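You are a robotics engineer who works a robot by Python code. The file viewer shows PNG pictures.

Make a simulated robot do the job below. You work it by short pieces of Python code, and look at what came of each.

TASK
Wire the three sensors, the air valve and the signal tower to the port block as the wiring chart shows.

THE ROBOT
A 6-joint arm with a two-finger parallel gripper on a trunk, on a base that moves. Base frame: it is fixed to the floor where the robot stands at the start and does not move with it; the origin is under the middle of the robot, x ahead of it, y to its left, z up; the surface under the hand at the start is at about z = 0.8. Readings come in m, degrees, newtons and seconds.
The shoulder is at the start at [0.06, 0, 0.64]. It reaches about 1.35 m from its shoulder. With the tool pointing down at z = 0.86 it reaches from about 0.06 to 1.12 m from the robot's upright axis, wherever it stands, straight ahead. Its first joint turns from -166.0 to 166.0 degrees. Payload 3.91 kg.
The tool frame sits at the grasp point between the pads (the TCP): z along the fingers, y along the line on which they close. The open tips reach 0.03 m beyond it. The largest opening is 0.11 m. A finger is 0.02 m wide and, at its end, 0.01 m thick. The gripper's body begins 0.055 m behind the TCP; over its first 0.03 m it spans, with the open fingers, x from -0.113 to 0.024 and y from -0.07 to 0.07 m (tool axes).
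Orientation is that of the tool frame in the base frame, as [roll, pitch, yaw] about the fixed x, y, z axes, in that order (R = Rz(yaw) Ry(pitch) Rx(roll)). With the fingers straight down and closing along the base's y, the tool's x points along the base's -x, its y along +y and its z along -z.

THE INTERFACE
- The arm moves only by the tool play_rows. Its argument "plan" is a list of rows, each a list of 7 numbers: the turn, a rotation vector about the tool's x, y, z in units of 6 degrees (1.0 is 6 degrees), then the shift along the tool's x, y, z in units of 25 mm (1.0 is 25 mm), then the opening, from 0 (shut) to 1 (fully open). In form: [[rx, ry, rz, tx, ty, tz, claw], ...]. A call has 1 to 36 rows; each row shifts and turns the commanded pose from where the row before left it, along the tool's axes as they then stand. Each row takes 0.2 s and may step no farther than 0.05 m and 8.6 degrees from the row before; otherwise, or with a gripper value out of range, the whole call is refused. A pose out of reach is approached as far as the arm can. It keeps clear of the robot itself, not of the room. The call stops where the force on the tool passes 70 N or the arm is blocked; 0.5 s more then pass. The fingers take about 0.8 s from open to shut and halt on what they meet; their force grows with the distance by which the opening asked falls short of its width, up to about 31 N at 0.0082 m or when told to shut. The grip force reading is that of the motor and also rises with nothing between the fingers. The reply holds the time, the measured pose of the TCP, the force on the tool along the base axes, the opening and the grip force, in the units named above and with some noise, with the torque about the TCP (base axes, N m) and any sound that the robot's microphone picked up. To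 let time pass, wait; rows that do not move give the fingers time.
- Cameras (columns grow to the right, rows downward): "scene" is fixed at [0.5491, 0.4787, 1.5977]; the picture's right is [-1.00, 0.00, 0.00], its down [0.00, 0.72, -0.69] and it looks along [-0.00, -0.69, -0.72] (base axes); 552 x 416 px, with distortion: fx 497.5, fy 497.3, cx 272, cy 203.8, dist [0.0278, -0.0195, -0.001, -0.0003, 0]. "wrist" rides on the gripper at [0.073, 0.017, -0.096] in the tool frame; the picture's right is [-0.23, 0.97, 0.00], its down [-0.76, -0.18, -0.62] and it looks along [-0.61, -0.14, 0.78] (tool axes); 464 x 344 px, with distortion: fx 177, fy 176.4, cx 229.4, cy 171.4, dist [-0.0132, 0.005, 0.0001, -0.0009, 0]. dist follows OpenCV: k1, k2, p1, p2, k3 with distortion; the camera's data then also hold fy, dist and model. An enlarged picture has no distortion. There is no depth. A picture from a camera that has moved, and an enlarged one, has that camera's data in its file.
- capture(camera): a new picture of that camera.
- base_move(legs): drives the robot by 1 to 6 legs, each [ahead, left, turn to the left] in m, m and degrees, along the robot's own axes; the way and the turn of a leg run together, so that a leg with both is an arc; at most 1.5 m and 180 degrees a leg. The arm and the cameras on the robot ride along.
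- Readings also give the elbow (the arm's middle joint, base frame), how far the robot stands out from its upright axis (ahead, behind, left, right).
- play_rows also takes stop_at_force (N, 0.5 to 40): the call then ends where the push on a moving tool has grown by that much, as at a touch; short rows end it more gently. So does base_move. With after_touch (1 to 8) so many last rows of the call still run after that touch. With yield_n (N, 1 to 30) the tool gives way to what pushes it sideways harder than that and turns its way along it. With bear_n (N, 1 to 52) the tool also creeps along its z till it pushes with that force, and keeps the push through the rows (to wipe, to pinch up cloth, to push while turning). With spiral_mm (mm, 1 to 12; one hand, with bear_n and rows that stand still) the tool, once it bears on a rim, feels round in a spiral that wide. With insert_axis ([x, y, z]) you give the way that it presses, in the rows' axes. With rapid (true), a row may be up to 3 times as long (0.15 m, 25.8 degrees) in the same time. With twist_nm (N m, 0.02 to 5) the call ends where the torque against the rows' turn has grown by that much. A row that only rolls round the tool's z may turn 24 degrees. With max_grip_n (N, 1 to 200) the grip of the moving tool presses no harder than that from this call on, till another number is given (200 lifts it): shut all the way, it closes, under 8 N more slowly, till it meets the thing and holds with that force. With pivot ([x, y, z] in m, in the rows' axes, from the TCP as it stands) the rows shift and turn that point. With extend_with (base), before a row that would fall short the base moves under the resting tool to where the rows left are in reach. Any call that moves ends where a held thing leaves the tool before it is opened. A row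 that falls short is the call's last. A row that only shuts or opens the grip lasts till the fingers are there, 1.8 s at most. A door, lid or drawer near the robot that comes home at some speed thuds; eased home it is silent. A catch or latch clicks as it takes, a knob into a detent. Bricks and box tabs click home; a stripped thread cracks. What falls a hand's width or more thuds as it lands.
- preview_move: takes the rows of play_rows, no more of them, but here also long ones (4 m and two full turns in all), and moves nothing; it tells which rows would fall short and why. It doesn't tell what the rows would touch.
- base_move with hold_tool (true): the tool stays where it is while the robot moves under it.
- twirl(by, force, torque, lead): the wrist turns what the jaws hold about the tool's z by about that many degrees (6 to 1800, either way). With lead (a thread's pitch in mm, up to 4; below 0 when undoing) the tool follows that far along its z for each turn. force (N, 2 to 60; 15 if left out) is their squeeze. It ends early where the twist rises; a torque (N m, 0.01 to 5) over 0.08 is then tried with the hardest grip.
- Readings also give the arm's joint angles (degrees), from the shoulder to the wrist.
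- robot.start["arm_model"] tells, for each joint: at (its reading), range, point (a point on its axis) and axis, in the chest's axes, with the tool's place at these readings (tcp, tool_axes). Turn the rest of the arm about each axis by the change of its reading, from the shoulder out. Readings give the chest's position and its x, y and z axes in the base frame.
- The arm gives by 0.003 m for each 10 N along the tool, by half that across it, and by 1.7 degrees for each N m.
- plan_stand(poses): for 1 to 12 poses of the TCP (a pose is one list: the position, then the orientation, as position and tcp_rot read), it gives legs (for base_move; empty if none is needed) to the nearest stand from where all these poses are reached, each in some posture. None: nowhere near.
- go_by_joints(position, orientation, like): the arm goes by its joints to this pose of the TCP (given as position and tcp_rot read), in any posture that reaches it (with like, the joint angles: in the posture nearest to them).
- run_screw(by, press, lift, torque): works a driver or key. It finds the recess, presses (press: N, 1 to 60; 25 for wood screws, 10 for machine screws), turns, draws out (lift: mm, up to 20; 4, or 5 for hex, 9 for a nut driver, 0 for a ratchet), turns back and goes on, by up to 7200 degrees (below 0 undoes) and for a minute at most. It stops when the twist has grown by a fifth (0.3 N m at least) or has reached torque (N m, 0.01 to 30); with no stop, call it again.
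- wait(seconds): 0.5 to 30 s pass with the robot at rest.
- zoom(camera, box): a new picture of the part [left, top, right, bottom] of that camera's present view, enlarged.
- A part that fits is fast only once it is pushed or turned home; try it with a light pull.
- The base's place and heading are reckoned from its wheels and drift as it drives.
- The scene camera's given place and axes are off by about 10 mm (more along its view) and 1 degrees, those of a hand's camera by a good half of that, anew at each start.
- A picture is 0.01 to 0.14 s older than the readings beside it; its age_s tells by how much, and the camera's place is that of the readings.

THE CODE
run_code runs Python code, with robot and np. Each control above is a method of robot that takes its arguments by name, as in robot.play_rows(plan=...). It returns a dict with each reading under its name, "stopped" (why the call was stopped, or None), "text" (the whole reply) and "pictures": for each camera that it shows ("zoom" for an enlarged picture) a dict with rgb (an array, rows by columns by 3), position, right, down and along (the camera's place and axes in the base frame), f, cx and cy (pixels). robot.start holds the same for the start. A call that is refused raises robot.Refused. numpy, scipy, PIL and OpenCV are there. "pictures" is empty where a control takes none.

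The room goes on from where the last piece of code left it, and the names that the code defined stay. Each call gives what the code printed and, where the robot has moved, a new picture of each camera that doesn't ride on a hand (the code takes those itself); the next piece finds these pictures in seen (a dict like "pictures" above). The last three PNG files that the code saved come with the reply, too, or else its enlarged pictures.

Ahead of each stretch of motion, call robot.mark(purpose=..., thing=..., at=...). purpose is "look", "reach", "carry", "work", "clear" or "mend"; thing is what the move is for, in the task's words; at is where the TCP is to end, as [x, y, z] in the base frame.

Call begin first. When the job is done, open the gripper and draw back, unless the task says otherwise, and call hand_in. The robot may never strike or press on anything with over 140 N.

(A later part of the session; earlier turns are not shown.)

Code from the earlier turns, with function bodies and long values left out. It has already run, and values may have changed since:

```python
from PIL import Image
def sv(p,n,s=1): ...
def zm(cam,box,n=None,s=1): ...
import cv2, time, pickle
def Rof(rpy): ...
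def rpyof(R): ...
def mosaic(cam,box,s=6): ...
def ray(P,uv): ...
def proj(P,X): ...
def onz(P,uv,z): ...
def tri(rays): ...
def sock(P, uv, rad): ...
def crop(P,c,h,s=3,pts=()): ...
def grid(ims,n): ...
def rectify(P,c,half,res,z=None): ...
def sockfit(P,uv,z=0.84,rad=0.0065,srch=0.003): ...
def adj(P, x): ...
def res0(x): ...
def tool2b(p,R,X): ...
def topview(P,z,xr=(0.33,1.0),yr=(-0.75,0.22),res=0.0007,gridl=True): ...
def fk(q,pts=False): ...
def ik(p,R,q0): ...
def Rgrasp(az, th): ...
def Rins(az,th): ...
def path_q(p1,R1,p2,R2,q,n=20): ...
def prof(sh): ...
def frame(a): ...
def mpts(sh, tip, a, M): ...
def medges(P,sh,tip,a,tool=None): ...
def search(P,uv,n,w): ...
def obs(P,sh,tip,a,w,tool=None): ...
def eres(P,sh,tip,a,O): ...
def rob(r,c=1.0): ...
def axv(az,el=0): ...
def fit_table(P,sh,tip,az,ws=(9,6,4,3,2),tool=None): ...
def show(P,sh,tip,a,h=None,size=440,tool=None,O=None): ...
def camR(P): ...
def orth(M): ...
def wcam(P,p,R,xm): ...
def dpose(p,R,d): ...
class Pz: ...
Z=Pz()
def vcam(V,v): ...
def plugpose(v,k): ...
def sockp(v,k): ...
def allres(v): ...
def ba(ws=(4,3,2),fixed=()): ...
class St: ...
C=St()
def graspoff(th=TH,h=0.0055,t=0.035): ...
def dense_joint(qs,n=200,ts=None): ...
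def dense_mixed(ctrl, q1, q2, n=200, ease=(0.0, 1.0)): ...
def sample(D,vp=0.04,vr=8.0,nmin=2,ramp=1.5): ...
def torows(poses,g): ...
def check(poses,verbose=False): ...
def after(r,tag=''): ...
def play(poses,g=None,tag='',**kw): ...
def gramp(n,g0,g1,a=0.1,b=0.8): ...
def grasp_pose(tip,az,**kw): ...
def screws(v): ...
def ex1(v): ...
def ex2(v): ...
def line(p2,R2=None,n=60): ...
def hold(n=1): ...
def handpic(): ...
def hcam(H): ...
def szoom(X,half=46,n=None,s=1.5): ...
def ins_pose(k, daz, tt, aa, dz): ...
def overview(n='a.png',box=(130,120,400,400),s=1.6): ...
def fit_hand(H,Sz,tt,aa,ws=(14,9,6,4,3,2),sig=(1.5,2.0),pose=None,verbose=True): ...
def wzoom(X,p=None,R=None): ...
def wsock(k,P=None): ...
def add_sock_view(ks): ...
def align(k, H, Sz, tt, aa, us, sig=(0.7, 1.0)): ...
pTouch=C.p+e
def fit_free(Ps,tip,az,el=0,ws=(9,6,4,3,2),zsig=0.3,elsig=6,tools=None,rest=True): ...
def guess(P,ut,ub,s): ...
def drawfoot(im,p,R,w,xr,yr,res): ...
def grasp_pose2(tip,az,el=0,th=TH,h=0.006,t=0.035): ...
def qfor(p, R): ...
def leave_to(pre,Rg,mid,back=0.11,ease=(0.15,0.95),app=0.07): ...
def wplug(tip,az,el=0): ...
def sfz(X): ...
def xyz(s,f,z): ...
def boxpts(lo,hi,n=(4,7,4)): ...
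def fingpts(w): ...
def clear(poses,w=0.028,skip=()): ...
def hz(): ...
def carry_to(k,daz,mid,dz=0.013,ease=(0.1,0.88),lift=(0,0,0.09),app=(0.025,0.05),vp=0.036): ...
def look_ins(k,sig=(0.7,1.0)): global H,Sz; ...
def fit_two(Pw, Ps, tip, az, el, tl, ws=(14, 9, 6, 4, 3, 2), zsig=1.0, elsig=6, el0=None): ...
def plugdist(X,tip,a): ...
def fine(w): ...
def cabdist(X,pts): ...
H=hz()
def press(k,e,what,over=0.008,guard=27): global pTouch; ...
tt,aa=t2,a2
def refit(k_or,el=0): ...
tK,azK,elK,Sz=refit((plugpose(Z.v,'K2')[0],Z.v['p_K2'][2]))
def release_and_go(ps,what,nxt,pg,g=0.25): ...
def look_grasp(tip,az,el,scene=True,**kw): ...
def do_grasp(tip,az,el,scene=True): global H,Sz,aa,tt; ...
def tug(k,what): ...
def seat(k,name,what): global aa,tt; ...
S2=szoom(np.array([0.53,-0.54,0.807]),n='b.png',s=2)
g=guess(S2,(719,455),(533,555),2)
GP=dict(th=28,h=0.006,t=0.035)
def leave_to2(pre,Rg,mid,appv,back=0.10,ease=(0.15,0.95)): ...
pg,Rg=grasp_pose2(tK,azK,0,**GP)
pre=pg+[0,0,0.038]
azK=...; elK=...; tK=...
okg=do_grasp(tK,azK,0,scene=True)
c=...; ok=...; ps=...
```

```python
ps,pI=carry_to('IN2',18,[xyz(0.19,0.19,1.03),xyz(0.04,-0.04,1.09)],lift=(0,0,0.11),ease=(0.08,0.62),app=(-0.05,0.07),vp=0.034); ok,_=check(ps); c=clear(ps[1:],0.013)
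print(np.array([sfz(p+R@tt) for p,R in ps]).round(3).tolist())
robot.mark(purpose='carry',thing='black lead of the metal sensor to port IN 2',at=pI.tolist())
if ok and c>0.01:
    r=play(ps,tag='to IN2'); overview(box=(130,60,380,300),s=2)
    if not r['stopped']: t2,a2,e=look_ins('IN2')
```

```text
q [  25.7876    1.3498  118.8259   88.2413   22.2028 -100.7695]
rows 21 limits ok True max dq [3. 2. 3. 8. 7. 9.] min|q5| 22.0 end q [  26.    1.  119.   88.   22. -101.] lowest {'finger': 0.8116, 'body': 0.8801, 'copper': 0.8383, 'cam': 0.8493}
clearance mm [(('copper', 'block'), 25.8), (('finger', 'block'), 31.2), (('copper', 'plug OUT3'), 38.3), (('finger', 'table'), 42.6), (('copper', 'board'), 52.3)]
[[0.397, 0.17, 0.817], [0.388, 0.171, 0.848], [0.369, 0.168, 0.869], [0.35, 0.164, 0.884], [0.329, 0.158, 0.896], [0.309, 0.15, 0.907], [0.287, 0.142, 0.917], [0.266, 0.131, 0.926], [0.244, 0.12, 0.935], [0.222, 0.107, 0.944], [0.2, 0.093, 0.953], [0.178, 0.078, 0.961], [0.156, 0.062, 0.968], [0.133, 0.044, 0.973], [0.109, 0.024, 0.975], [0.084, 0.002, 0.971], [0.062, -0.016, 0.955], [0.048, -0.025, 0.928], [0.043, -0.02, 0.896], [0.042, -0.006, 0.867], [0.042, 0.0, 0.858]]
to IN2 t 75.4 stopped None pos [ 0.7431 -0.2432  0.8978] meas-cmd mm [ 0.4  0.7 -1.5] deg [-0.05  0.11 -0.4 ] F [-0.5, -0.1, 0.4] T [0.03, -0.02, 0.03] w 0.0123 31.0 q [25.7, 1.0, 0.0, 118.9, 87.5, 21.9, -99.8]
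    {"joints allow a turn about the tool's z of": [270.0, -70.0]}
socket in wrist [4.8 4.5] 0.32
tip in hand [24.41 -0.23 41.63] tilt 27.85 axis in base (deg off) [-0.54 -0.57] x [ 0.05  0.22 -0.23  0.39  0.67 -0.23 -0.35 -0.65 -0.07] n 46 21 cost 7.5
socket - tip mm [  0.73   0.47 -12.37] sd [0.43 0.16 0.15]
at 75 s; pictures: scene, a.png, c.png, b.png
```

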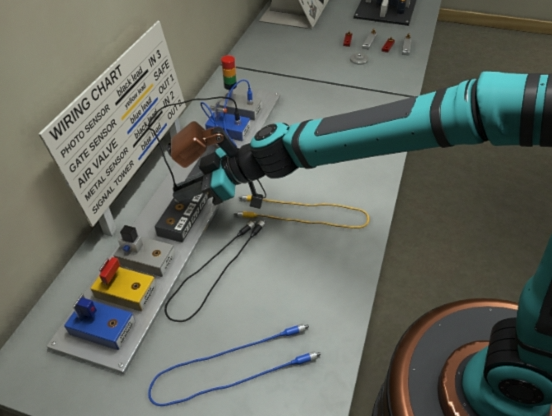

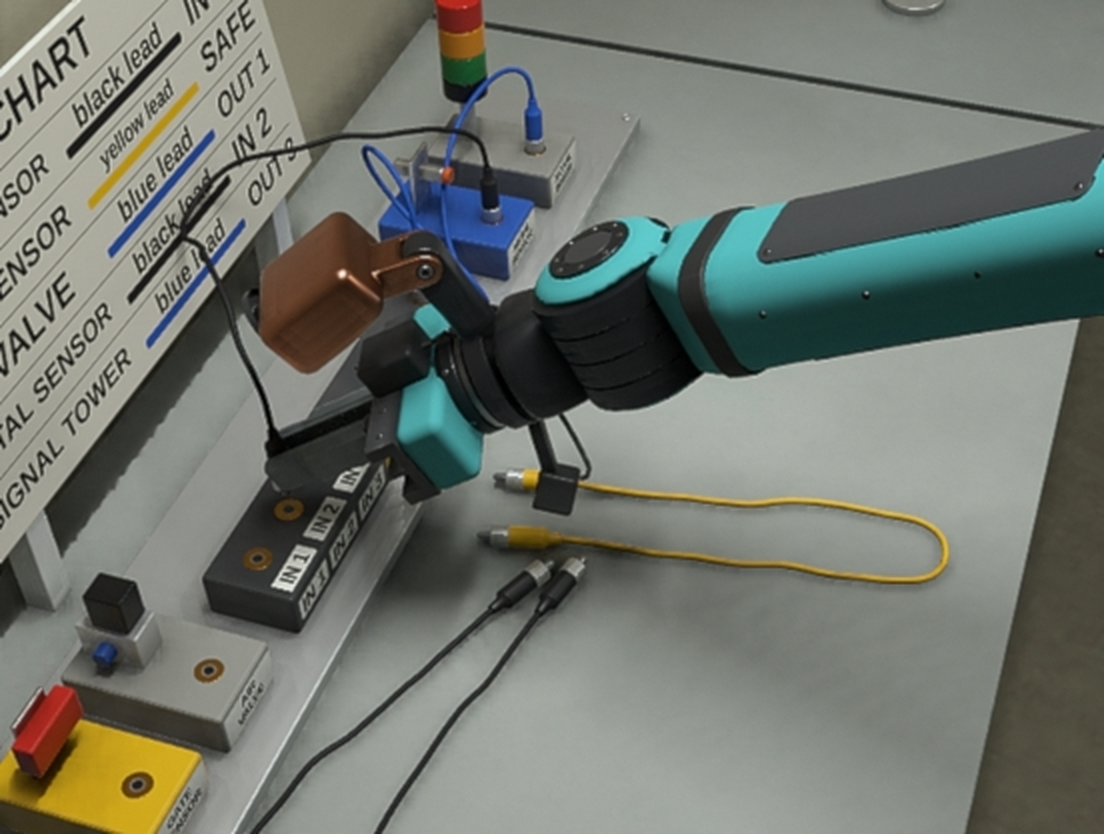

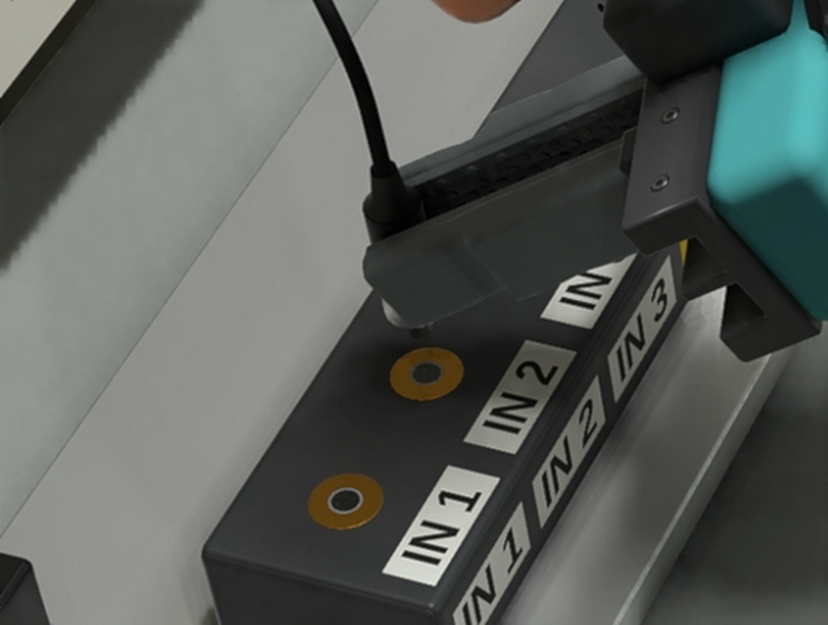

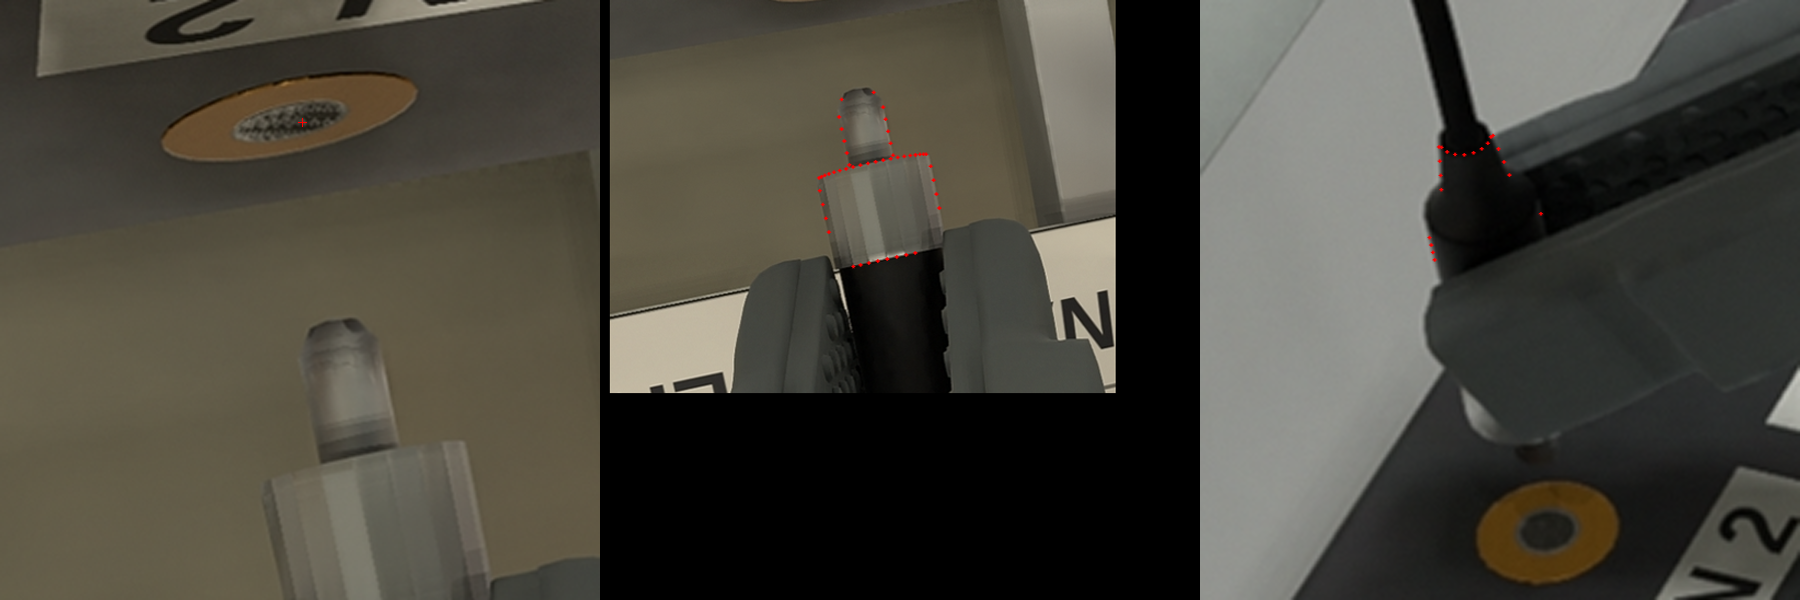

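```python
def sock_inner(P,u):
    im=cv2.GaussianBlur(P['rgb'].astype(np.float32),(0,0),0.8); o=(im[...,0]-im[...,2])/(im.sum(2)+10)
    x,y=int(u[0]),int(u[1]); roi=o[max(0,y-12):y+13,max(0,x-55):x+56]; lo,hi=np.percentile(roi,10),np.percentile(roi,80)
    m=(o<(lo+hi)/2).astype(np.uint8); n,lab,stt,cen=cv2.connectedComponentsWithStats(m)
    c=[i for i in range(1,n) if 200<stt[i,4]<3000 and np.linalg.norm(cen[i]-u)<30]
    if not c: return None,None
    i=max(c,key=lambda i:stt[i,4]); cn=max(cv2.findContours((lab==i).astype(np.uint8),cv2.RETR_EXTERNAL,cv2.CHAIN_APPROX_NONE)[0],key=len)
    el=cv2.fitEllipse(cn); return np.array(el[0]),el
def look_ins(k,sig=(0.7,1.0),new=True):
    global H,Sz
    if new: H=mosaic('wrist',[185,82,262,160]); Sz=szoom(sockp(Z.v,k)+[0,0,0.02],n='c.png')
    u=proj(wcam(H,C.p,C.R,Z.v['wm']),sockp(Z.v,k)); us,el=sock_inner(H,u); print('socket in wrist',None if us is None else (us-u).round(1),el)
    t,a,e,im=align(k,H,Sz,tt,aa,us,sig); uu=u if us is None else us
    Image.fromarray(np.hstack([cv2.resize(crop(H,uu+[0,90],150,2,[uu]),(600,600)),im])).save('b.png'); return t,a,e
t2,a2,e=look_ins('IN2',new=False)
if np.linalg.norm(e[:2])<0.002: print(seat('IN2','port IN 2','black lead'))
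S2=adj(mosaic('scene',[205,190,297,275]),Z.v['sc']); sv(S2,'c.png',1.5)
```

```text
socket in wrist [-1.2  4.2] ((203.4814910888672, 90.17179107666016), (16.41783905029297, 59.32127380371094), 77.95829010009766)
tip in hand [24.41 -0.19 41.63] tilt 27.77 axis in base (deg off) [-0.62 -0.3 ] x [ 0.04  0.12 -0.2   0.11  0.68 -0.41  0.28 -0.45  0.09] n 46 21 cost 5.5
socket - tip mm [  0.94  -0.31 -12.68] sd [0.43 0.16 0.15]
press t 77.4 stopped None pos [ 0.7433 -0.2437  0.8744] meas-cmd mm [-0.4  0.5  5.4] deg [-0.11 -0.78 -0.19] F [1.4, -1.1, 18.0] T [0.01, -0.52, -0.03] w 0.0123 31.5 q [25.7, 2.3, 0.0, 120.7, 97.5, 22.3, -110.3]
    {"joints allow a turn about the tool's z of": [280.0, -60.0], 'heard': 'snap'}
depth [ 0.4 -0.5 12.2]
tug t 78.3 stopped None pos [ 0.7434 -0.2444  0.8759] meas-cmd mm [-0.3 -0.2 -3.5] deg [ 0.05  0.61 -0.22] F [0.1, 0.8, -8.4] T [0.02, 0.19, -0.01] w 0.0123 31.1 q [25.7, 2.1, 0.0, 120.1, 92.1, 21.8, -104.9]
    {'mean force': [0.25, 0.51, -5.31], "joints allow a turn about the tool's z of": [280.0, -60.0]}
depth [ 0.3  0.2 10.7]
True
at 78 s; pictures: scene, b.png, a.png, c.png
```

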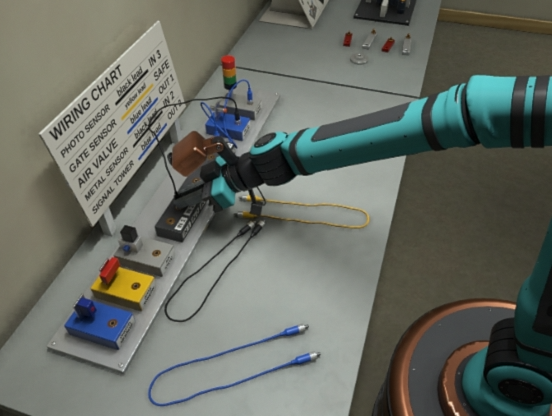

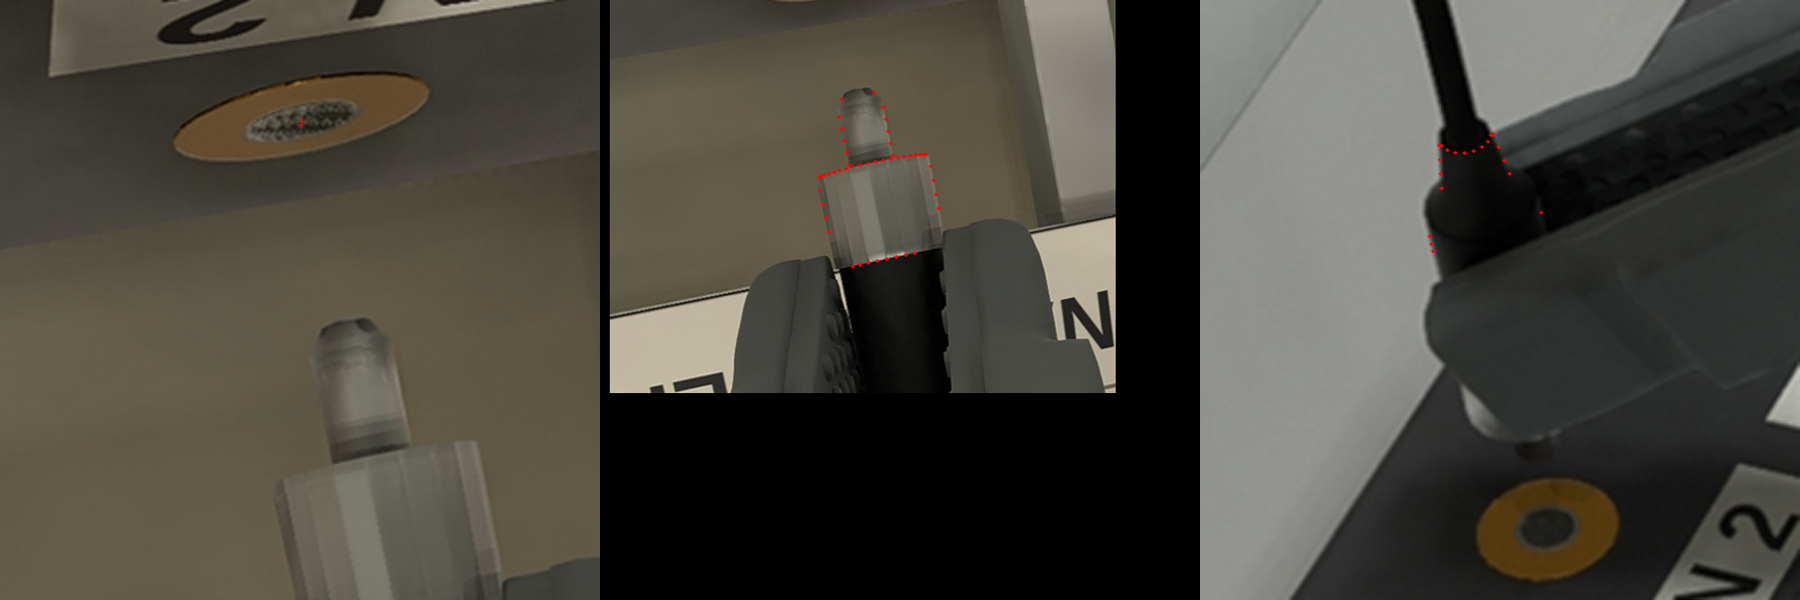

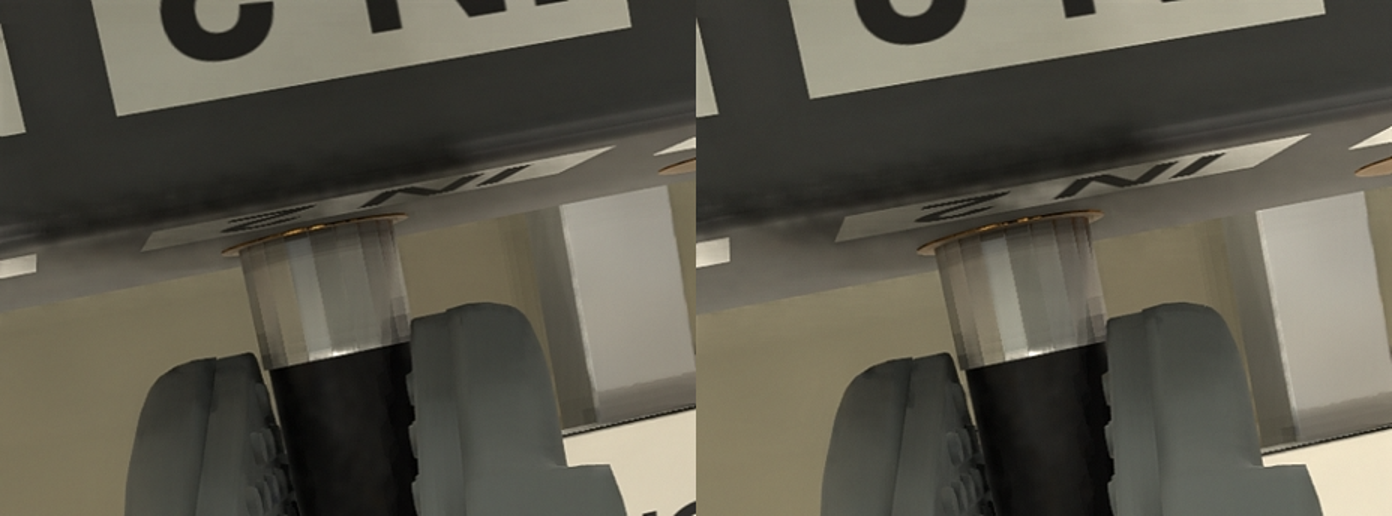

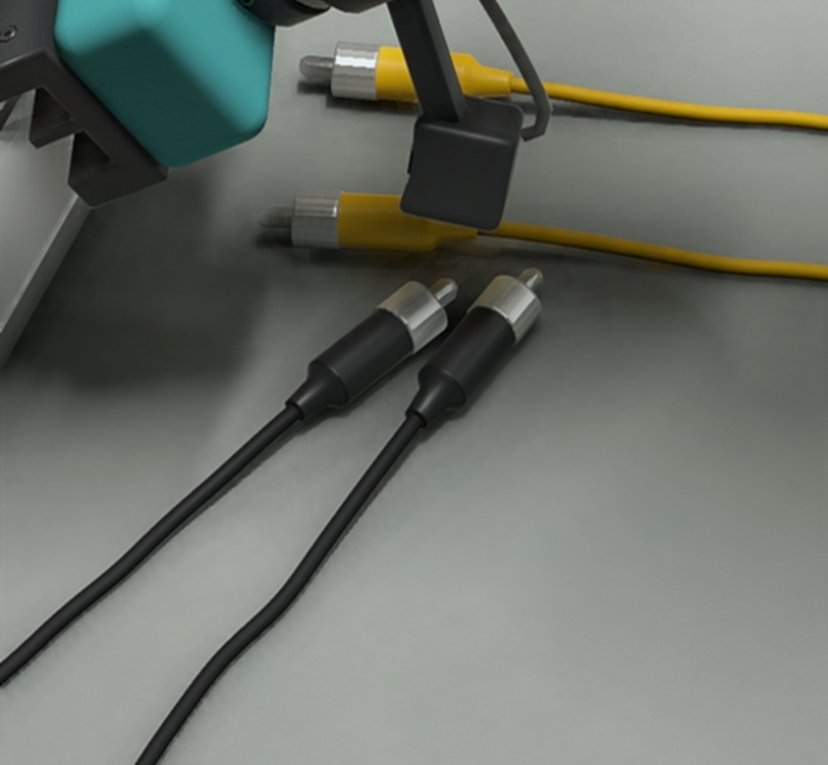

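```python
def tug(k,what):
    R=C.R.copy(); p=pTouch-[0,0,0.0096]
    ps=[((C.p+p)/2+[0,0,0.002],R)]+[(p+[0,0,0.0015],R)]*3
    robot.mark(purpose='work',thing=f'light pull on the {what} plug in {k}',at=ps[-1][0].tolist())
    r=play(ps,tag='tug'); print('depth',((pTouch-np.array(r['position']))*1e3).round(1)); return r
GP=dict(th=30,h=0.006,t=0.035)
tK,azK,elK,Sz=refit((plugpose(Z.v,'B3')[0],Z.v['p_B3'][2])); print(Z.v['p_B3'])
pg,Rg=grasp_pose2(tK,azK,0,**GP); pre=pg-Rg[:,2]*0.04; clear([(pg,Rg)])
ps=leave_to2(pre,Rg,[np.array([0.60,-0.12,0.99])],-Rg[:,2]*0.06); ok,_=check(ps); c=clear(ps[1:]); print(np.array([sfz(p) for p,R in ps]).round(3).tolist())
if ok and c>0.005:
    r=release_and_go(ps,'plug in port IN 2','first plug of the blue lead for the air valve',pg)
    overview(box=(60,100,380,400),s=2)
    tK,azK,elK=look_grasp(tK,azK,0,scene=False,elsig=1.5,zsig=0.5)
    sv(robot.capture(camera='wrist')['pictures']['wrist'],'c.png',2)
```

```text
tip [508.3  16.2 806.9] az -161.1 el -0.9 sd [0.2  0.22 0.35 0.65 1.15] cost 5.3 [95]
[ 508.2479   16.1927 -161.579 ]
clearance mm [(('finger', 'table'), 0.7), (('copper', 'table'), 17.9), (('body', 'table'), 67.4), (('copper', 'board'), 94.6), (('wrist', 'table'), 104.5)]
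q [ -6.6288   4.1135 110.3183  -6.1375  94.9695 -11.2326]
rows 19 limits ok True max dq [4. 4. 2. 8. 9. 7.] min|q5| 22.0 end q [ -7.   4. 110.  -6.  95. -11.] lowest {'finger': 0.8355, 'body': 0.8907, 'copper': 0.8576, 'cam': 0.8358}
clearance mm [(('finger', 'plug IN2'), 31.2), (('finger', 'table'), 35.4), (('finger', 'block'), 37.0), (('copper', 'table'), 52.6), (('cam', 'table'), 60.6)]
[[0.052, 0.034, 0.886], [0.051, 0.069, 0.905], [0.039, 0.099, 0.921], [0.025, 0.121, 0.93], [0.009, 0.139, 0.936], [-0.006, 0.155, 0.94], [-0.022, 0.168, 0.941], [-0.037, 0.181, 0.942], [-0.053, 0.193, 0.941], [-0.068, 0.203, 0.939], [-0.083, 0.213, 0.936], [-0.097, 0.223, 0.931], [-0.111, 0.232, 0.926], [-0.124, 0.241, 0.92], [-0.136, 0.249, 0.912], [-0.147, 0.257, 0.903], [-0.156, 0.265, 0.892], [-0.162, 0.274, 0.878], [-0.161, 0.279, 0.866]]
open t 79.8 stopped None pos [ 0.7435 -0.2441  0.8759] meas-cmd mm [-0.2  0.1 -3.5] deg [ 0.2   0.91 -0.16] F [0.9, 0.2, 0.1] T [0.01, 0.05, 0.0] w 0.0275 0.1 q [25.6, 2.2, 0.0, 120.0, 91.4, 21.7, -104.2]
    {'mean force': [0.09, -0.38, -0.54], "joints allow a turn about the tool's z of": [280.0, -60.0]}
pre t 84.6 stopped None pos [0.5668 0.0387 0.8689] meas-cmd mm [0.4 2.6 2.4] deg [ 0.13  0.15 -0.23] F [-0.2, 0.7, 0.2] T [0.0, 0.0, 0.0] w 0.0275 0.0 q [-6.6, 3.8, 0.0, 110.2, -5.9, 95.3, -11.1]
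    {"joints allow a turn about the tool's z of": [180.0, -160.0]}
tip [508.7  14.9 805.8] az -161.3 el -0.2 shift [0.  0.  0.8] sd [0.09 0.09 0.53 0.16 0.83] cost 3.3 96 0
at 85 s; pictures: scene, a.png, b.png, c.png
```

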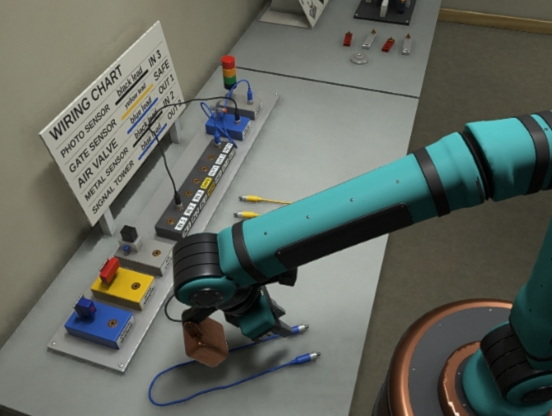

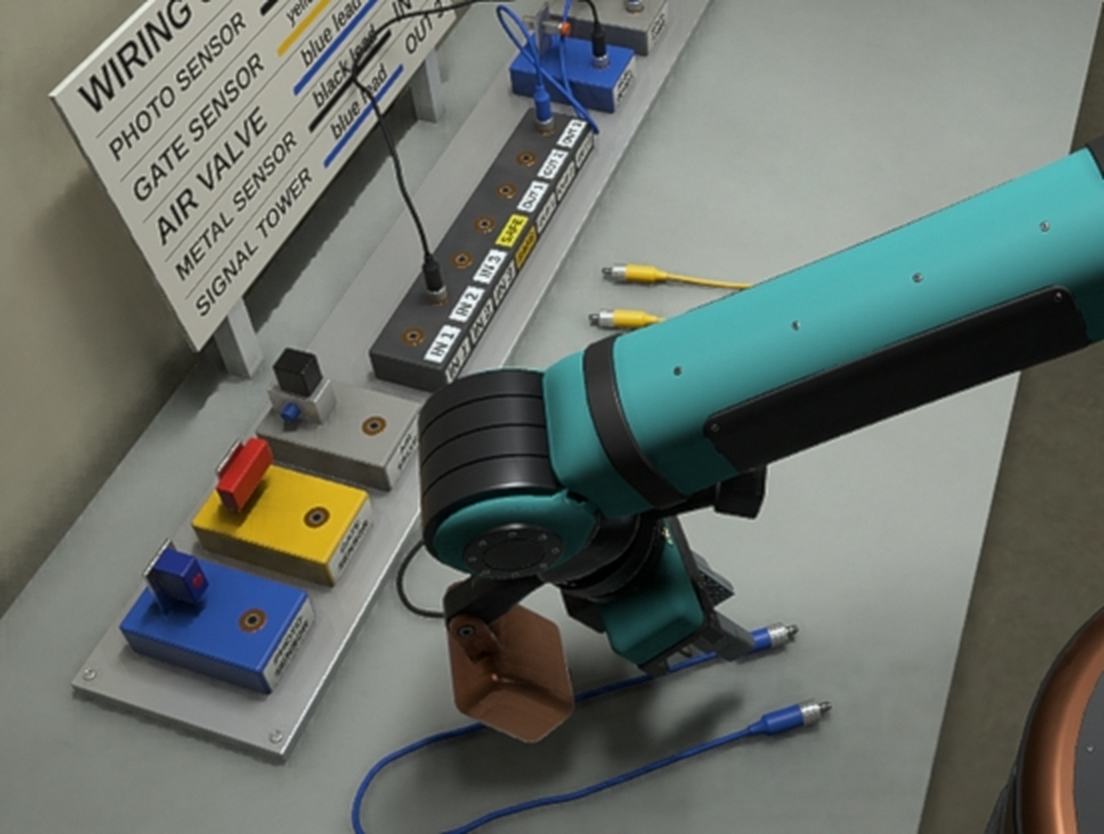

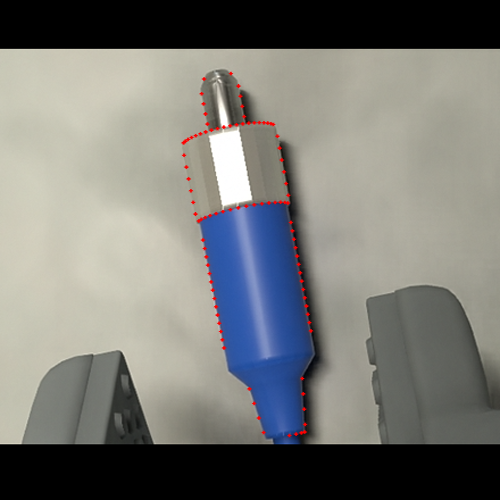

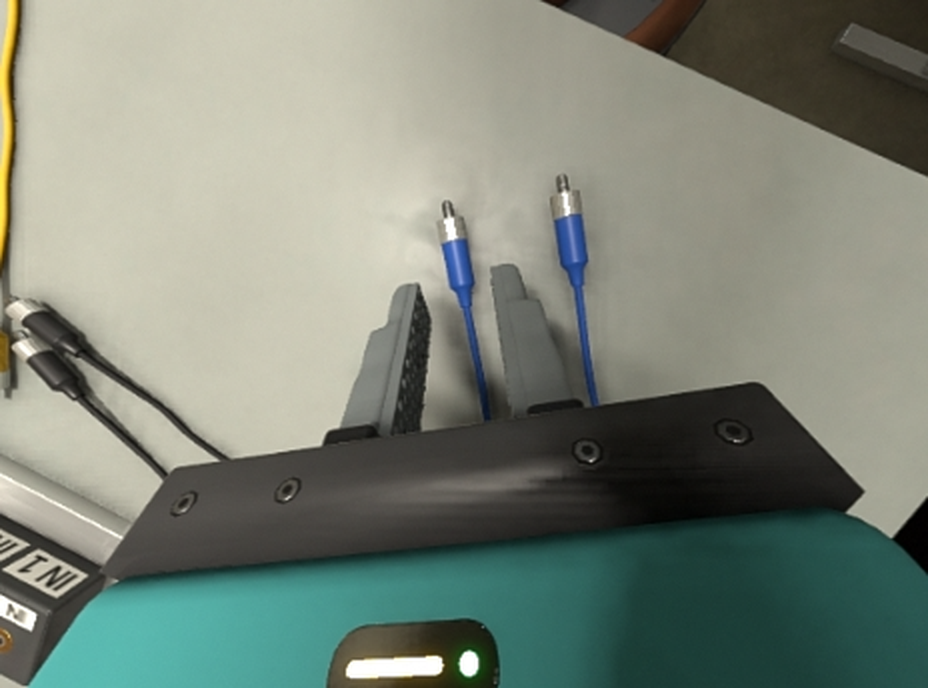

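```python
tK[2]=0.8066
okg=do_grasp(tK,azK,0,scene=True); print(okg)
if okg:
    ps,pI=carry_to('valve',-10,[xyz(-0.07,0.26,0.98),xyz(-0.06,0.14,0.97)],lift=(0,-0.01,0.09),ease=(0.08,0.8),app=(0.02,0.05),vp=0.034); ok,_=check(ps); c=clear(ps[1:],0.013)
    print(np.array([sfz(p+R@tt) for p,R in ps]).round(3).tolist()); print(robot.preview_move(plan=torows(ps,0.0))['text'])
    robot.mark(purpose='carry',thing='blue lead to the air valve',at=pI.tolist())
    if ok and c>0.008:
        r=play(ps,tag='to valve'); overview(box=(60,140,380,416),s=2)
        if not r['stopped']: t2,a2,e=look_ins('valve')
```

```text
rows 5 limits ok True max dq [0. 0. 1. 0. 1. 0.] min|q5| 91.0 end q [ -6.   4. 115.  -6.  91. -11.] lowest {'finger': 0.8006, 'body': 0.8672, 'copper': 0.8227, 'cam': 0.9284}
clearance mm [(('finger', 'table'), 0.5), (('copper', 'table'), 17.7), (('body', 'table'), 67.1), (('copper', 'board'), 93.6), (('copper', 'photo'), 104.1)]
down t 86.8 stopped None pos [0.5483 0.0287 0.8317] meas-cmd mm [0.5 0.5 0.1] deg [0.13 0.15 0.01] F [0.7, 0.0, -0.6] T [-0.03, 0.05, -0.01] w 0.0275 0.0 q [-6.1, 3.4, 0.0, 114.8, -6.2, 91.2, -11.2]
    {"joints allow a turn about the tool's z of": [180.0, -160.0]}
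shut t 87.4 stopped None pos [0.5481 0.0289 0.8315] meas-cmd mm [ 0.3  0.7 -0.1] deg [0.13 0.15 0.01] F [-0.4, 0.7, 0.2] T [0.0, 0.02, 0.0] w 0.0127 31.7 q [-6.1, 3.4, 0.0, 114.8, -6.2, 91.2, -11.1]
    {'mean force': [0.01, 0.02, -0.2], "joints allow a turn about the tool's z of": [180.0, -160.0]}
in hand: tip [23.78  0.04 42.73] tilt 30.04 side 0.16 x [ 0.48 -0.04  0.41 -0.14 -0.08  0.23  0.41 -0.26] sd [0.3  0.14 0.74 0.44 0.75 0.13 0.47 0.7 ] n 44 34 cost 6.3
h 5.9 t 35.6
True
q [  2.4216   1.178  118.3544 -82.1871  22.5816  95.126 ]
rows 19 limits ok True max dq [2. 3. 2. 6. 9. 9.] min|q5| 23.0 end q [  2.   1. 118. -82.  23.  95.] lowest {'finger': 0.8114, 'body': 0.878, 'copper': 0.8335, 'cam': 0.8533}
clearance mm [(('finger', 'valvehead'), 20.0), (('finger', 'valve'), 31.2), (('finger', 'table'), 40.9), (('finger', 'gatehead'), 42.7), (('finger', 'gate'), 43.3)]
[[-0.121, 0.328, 0.817], [-0.113, 0.323, 0.847], [-0.105, 0.315, 0.865], [-0.098, 0.306, 0.877], [-0.091, 0.296, 0.886], [-0.085, 0.284, 0.893], [-0.079, 0.271, 0.898], [-0.074, 0.257, 0.903], [-0.07, 0.241, 0.906], [-0.066, 0.223, 0.909], [-0.063, 0.204, 0.911], [-0.061, 0.182, 0.912], [-0.061, 0.159, 0.913], [-0.063, 0.133, 0.912], [-0.066, 0.105, 0.91], [-0.073, 0.072, 0.903], [-0.08, 0.041, 0.89], [-0.084, 0.017, 0.868], [-0.084, 0.012, 0.858]]
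every row is in reach
to valve t 91.8 stopped None pos [ 0.772  -0.1085  0.8996] meas-cmd mm [-2.2  0.3 -0.3] deg [ 0.17 -0.02 -0.1 ] F [0.1, -0.4, -0.1] T [0.01, 0.01, 0.03] w 0.0127 31.3 q [2.5, 0.7, 0.0, 118.6, -81.9, 22.6, 95.1]
    {"joints allow a turn about the tool's z of": [80.0, -260.0]}
socket in wrist [14.6  2.9] ((222.71202087402344, 91.30457305908203), (17.589012145996094, 58.3150520324707), 77.80347442626953)
tip in hand [23.93  0.08 42.19] tilt 29.92 axis in base (deg off) [-0.04  0.17] x [ 0.12 -0.04 -0.49 -0.16  0.07 -2.58 -0.46 -0.25  0.04] n 47 23 cost 9.3
socket - tip mm [  3.06   0.15 -12.93] sd [0.38 0.32 0.17]
at 92 s; pictures: scene, a.png, c.png, b.png
```

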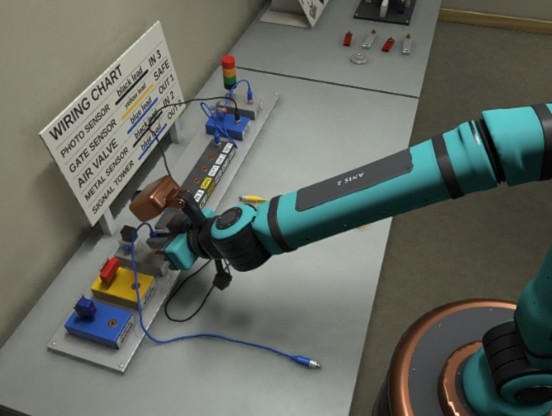

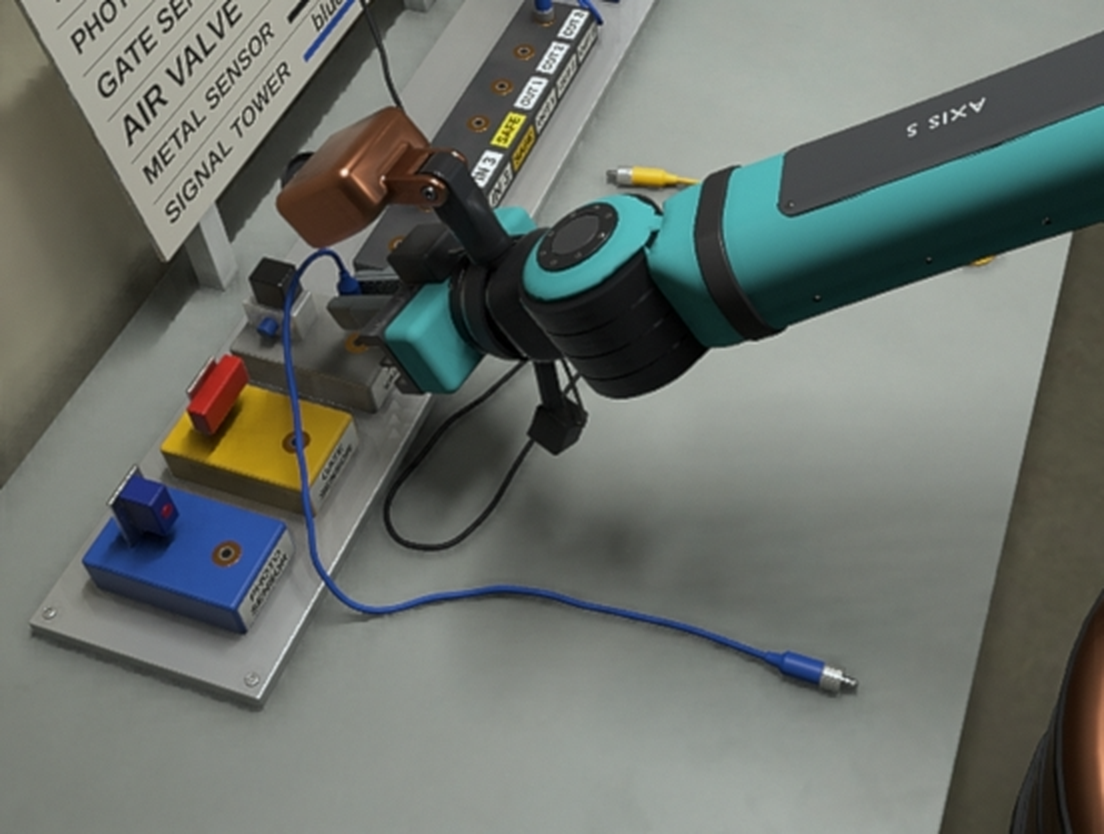

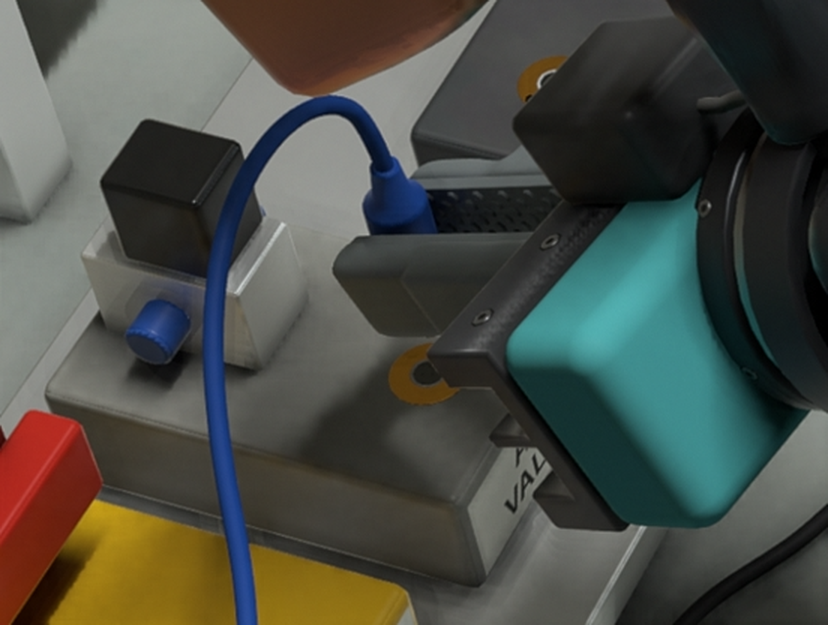

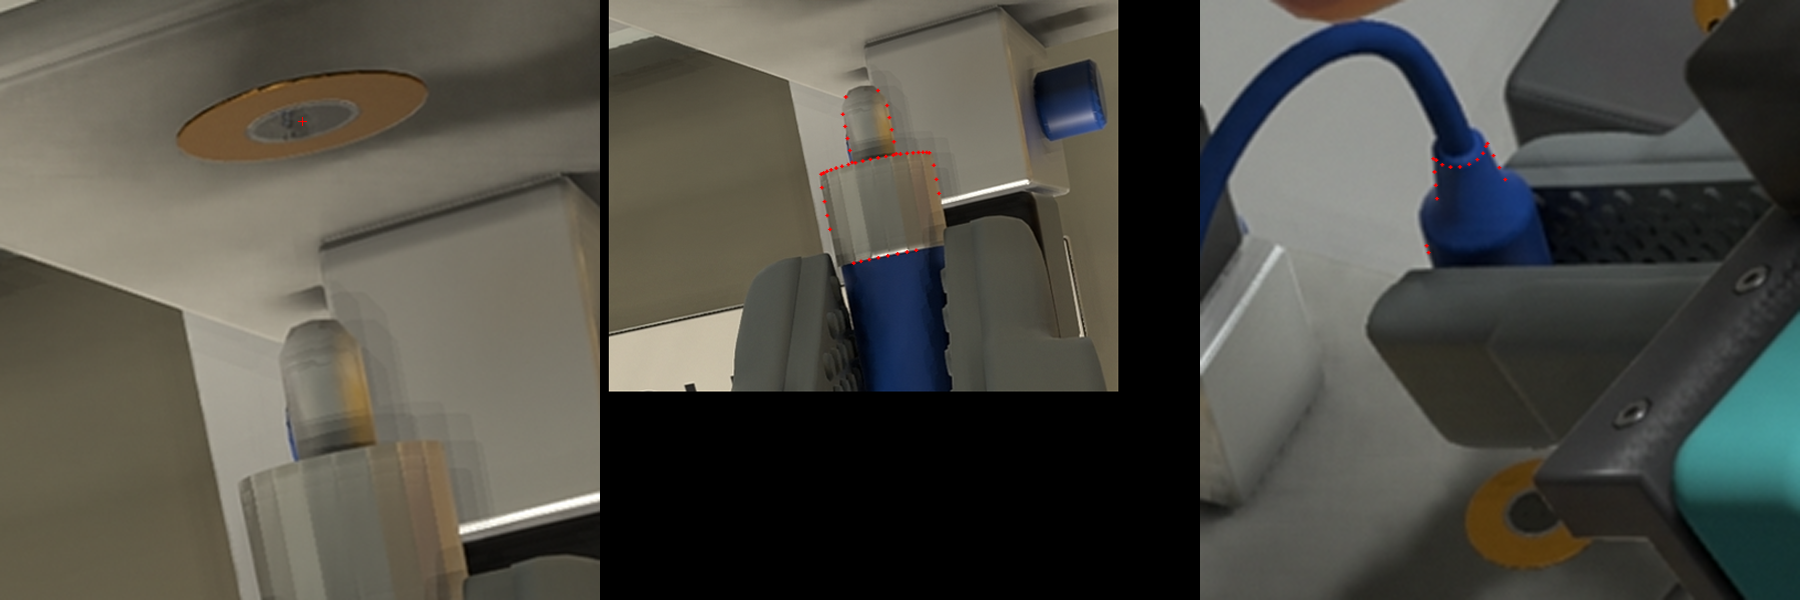

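```python
e=np.array([0.00285,0.0001,-0.01293])
print(seat('valve','the air valve socket','blue lead'))
S2=szoom(np.array([0.52,0.07,0.807]),n='b.png',s=2)
```

```text
press t 93.8 stopped None pos [ 0.7745 -0.1073  0.8762] meas-cmd mm [-2.5  1.4  6.8] deg [-0.34 -0.54 -0.35] F [-4.7, 0.2, 17.5] T [-0.22, -0.23, -0.07] w 0.0127 30.3 q [2.3, 2.2, 0.0, 120.0, -90.1, 22.9, 103.7]
    {"joints allow a turn about the tool's z of": [70.0, -270.0], 'heard': 'snap'}
depth [ 2.5 -1.4 10.8]
tug t 94.6 stopped None pos [ 0.7758 -0.1081  0.8762] meas-cmd mm [-1.2  0.6 -2.7] deg [ 0.28  0.6  -0.45] F [-6.8, -0.9, -5.2] T [0.04, 0.3, -0.1] w 0.0127 31.0 q [2.4, 2.1, 0.0, 119.5, -85.7, 22.7, 99.3]
    {'mean force': [-6.28, -1.05, -2.19], "joints allow a turn about the tool's z of": [70.0, -270.0]}
depth [ 1.2 -0.6 10.8]
True
at 95 s; pictures: scene, a.png, b.png
```

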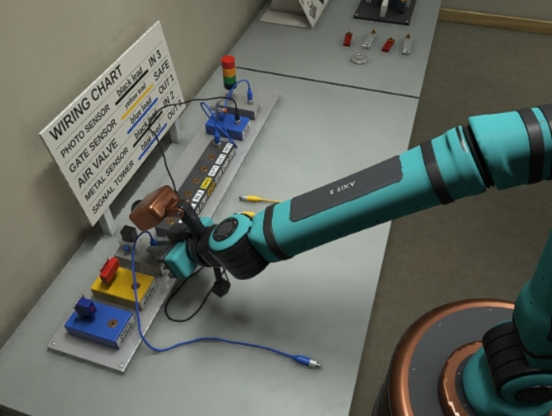

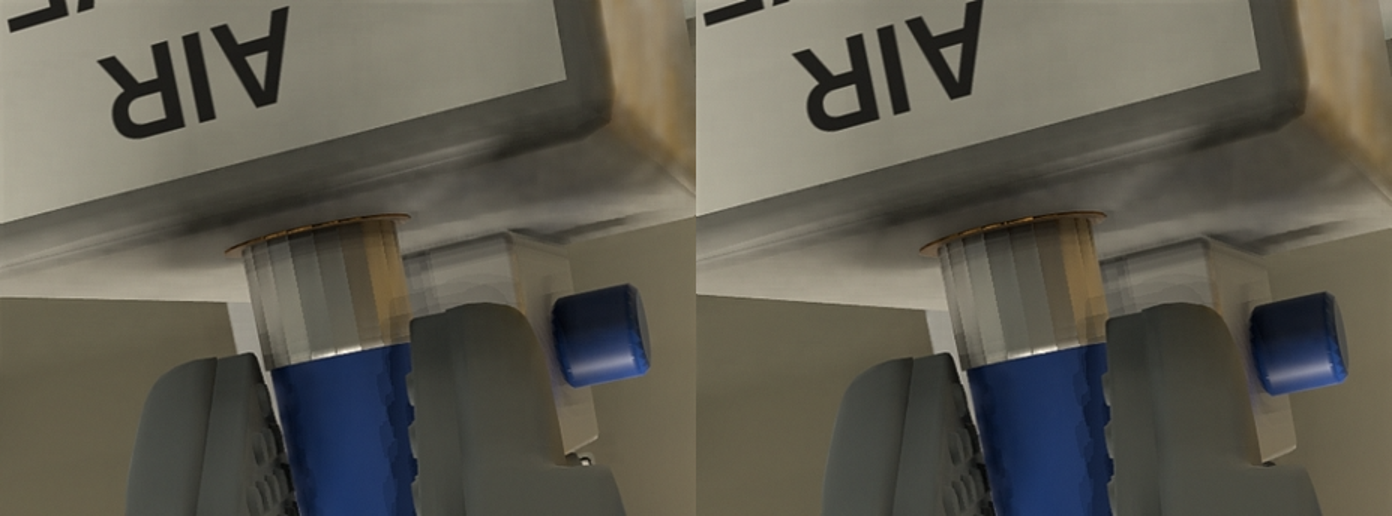

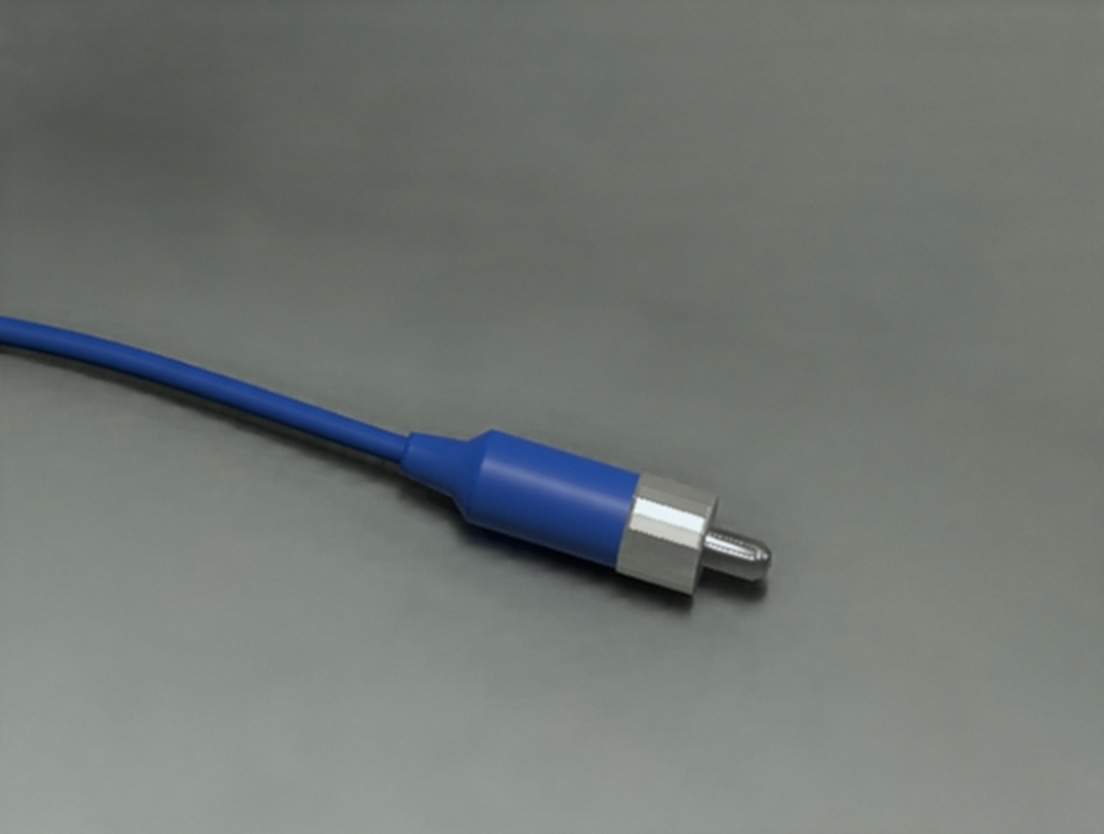

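```python
g=guess(S2,(772,562),(406,452),2); tK,azK,elK=fit_free([S2],*g,elsig=2)
pg,Rg=grasp_pose2(tK,azK,0,**GP); pre=pg-Rg[:,2]*0.04; clear([(pg,Rg)])
ps=leave_to2(pre,Rg,[np.array([0.60,0.0,0.98])],-Rg[:,2]*0.06); ok,_=check(ps); c=clear(ps[1:]); print(np.array([sfz(p) for p,R in ps]).round(3).tolist())
if ok and c>0.005:
    r=release_and_go(ps,'plug in the air valve socket','second plug of the air valve lead',pg)
    overview(box=(60,140,380,416),s=2)
    tK,azK,elK=look_grasp(tK,azK,0,scene=False,elsig=1.5,zsig=0.5)
    sv(robot.capture(camera='wrist')['pictures']['wrist'],'c.png',2)
```

```text
tip [490.4  91.9 807. ] az 161.5 el -0.2 sd [0.09 0.22 0.35 0.55 1.04] cost 4.4 [104]
clearance mm [(('finger', 'table'), 0.9), (('copper', 'table'), 18.1), (('body', 'table'), 67.5), (('wrist', 'table'), 104.6), (('copper', 'board'), 115.1)]
q [ -3.9682   2.2339 112.4702  11.0468  93.3147  20.3676]
rows 18 limits ok True max dq [ 4.  3.  2.  9. 10.  6.] min|q5| 22.0 end q [ -4.   2. 112.  11.  93.  20.] lowest {'finger': 0.8356, 'body': 0.8916, 'copper': 0.8577, 'cam': 0.8384}
clearance mm [(('finger', 'plug valve'), 30.8), (('finger', 'table'), 35.5), (('finger', 'valve'), 36.0), (('finger', 'gate'), 37.8), (('copper', 'table'), 52.7)]
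[[-0.091, 0.045, 0.885], [-0.098, 0.077, 0.902], [-0.107, 0.11, 0.917], [-0.117, 0.143, 0.929], [-0.125, 0.167, 0.935], [-0.133, 0.187, 0.938], [-0.14, 0.204, 0.939], [-0.147, 0.218, 0.938], [-0.153, 0.23, 0.935], [-0.158, 0.241, 0.932], [-0.164, 0.251, 0.928], [-0.169, 0.26, 0.923], [-0.174, 0.269, 0.917], [-0.178, 0.277, 0.91], [-0.182, 0.285, 0.901], [-0.186, 0.292, 0.891], [-0.189, 0.302, 0.877], [-0.19, 0.308, 0.867]]
open t 95.6 stopped None pos [ 0.7758 -0.1083  0.876 ] meas-cmd mm [-1.2  0.4 -2.9] deg [ 0.28  0.72 -0.53] F [-0.5, 0.1, -0.4] T [-0.02, 0.02, -0.01] w 0.0273 0.1 q [2.4, 2.1, 0.0, 119.4, -85.2, 22.6, 98.8]
    {'mean force': [-0.28, 0.13, -0.63], "joints allow a turn about the tool's z of": [70.0, -270.0]}
pre t 99.7 stopped None pos [0.5466 0.0726 0.8686] meas-cmd mm [-2.   0.1  2. ] deg [ 0.16 -0.06 -0.18] F [0.1, 0.5, 0.1] T [0.04, 0.03, 0.01] w 0.0273 0.1 q [-3.9, 1.8, 0.0, 112.5, 11.1, 93.5, 20.4]
    {"joints allow a turn about the tool's z of": [150.0, -190.0]}
tip [491.   92.6 805.7] az 161.4 el 0.2 shift [0. 0. 1.] sd [0.11 0.08 0.55 0.17 0.83] cost 7.2 97 0
at 100 s; pictures: scene, a.png, b.png, c.png
```

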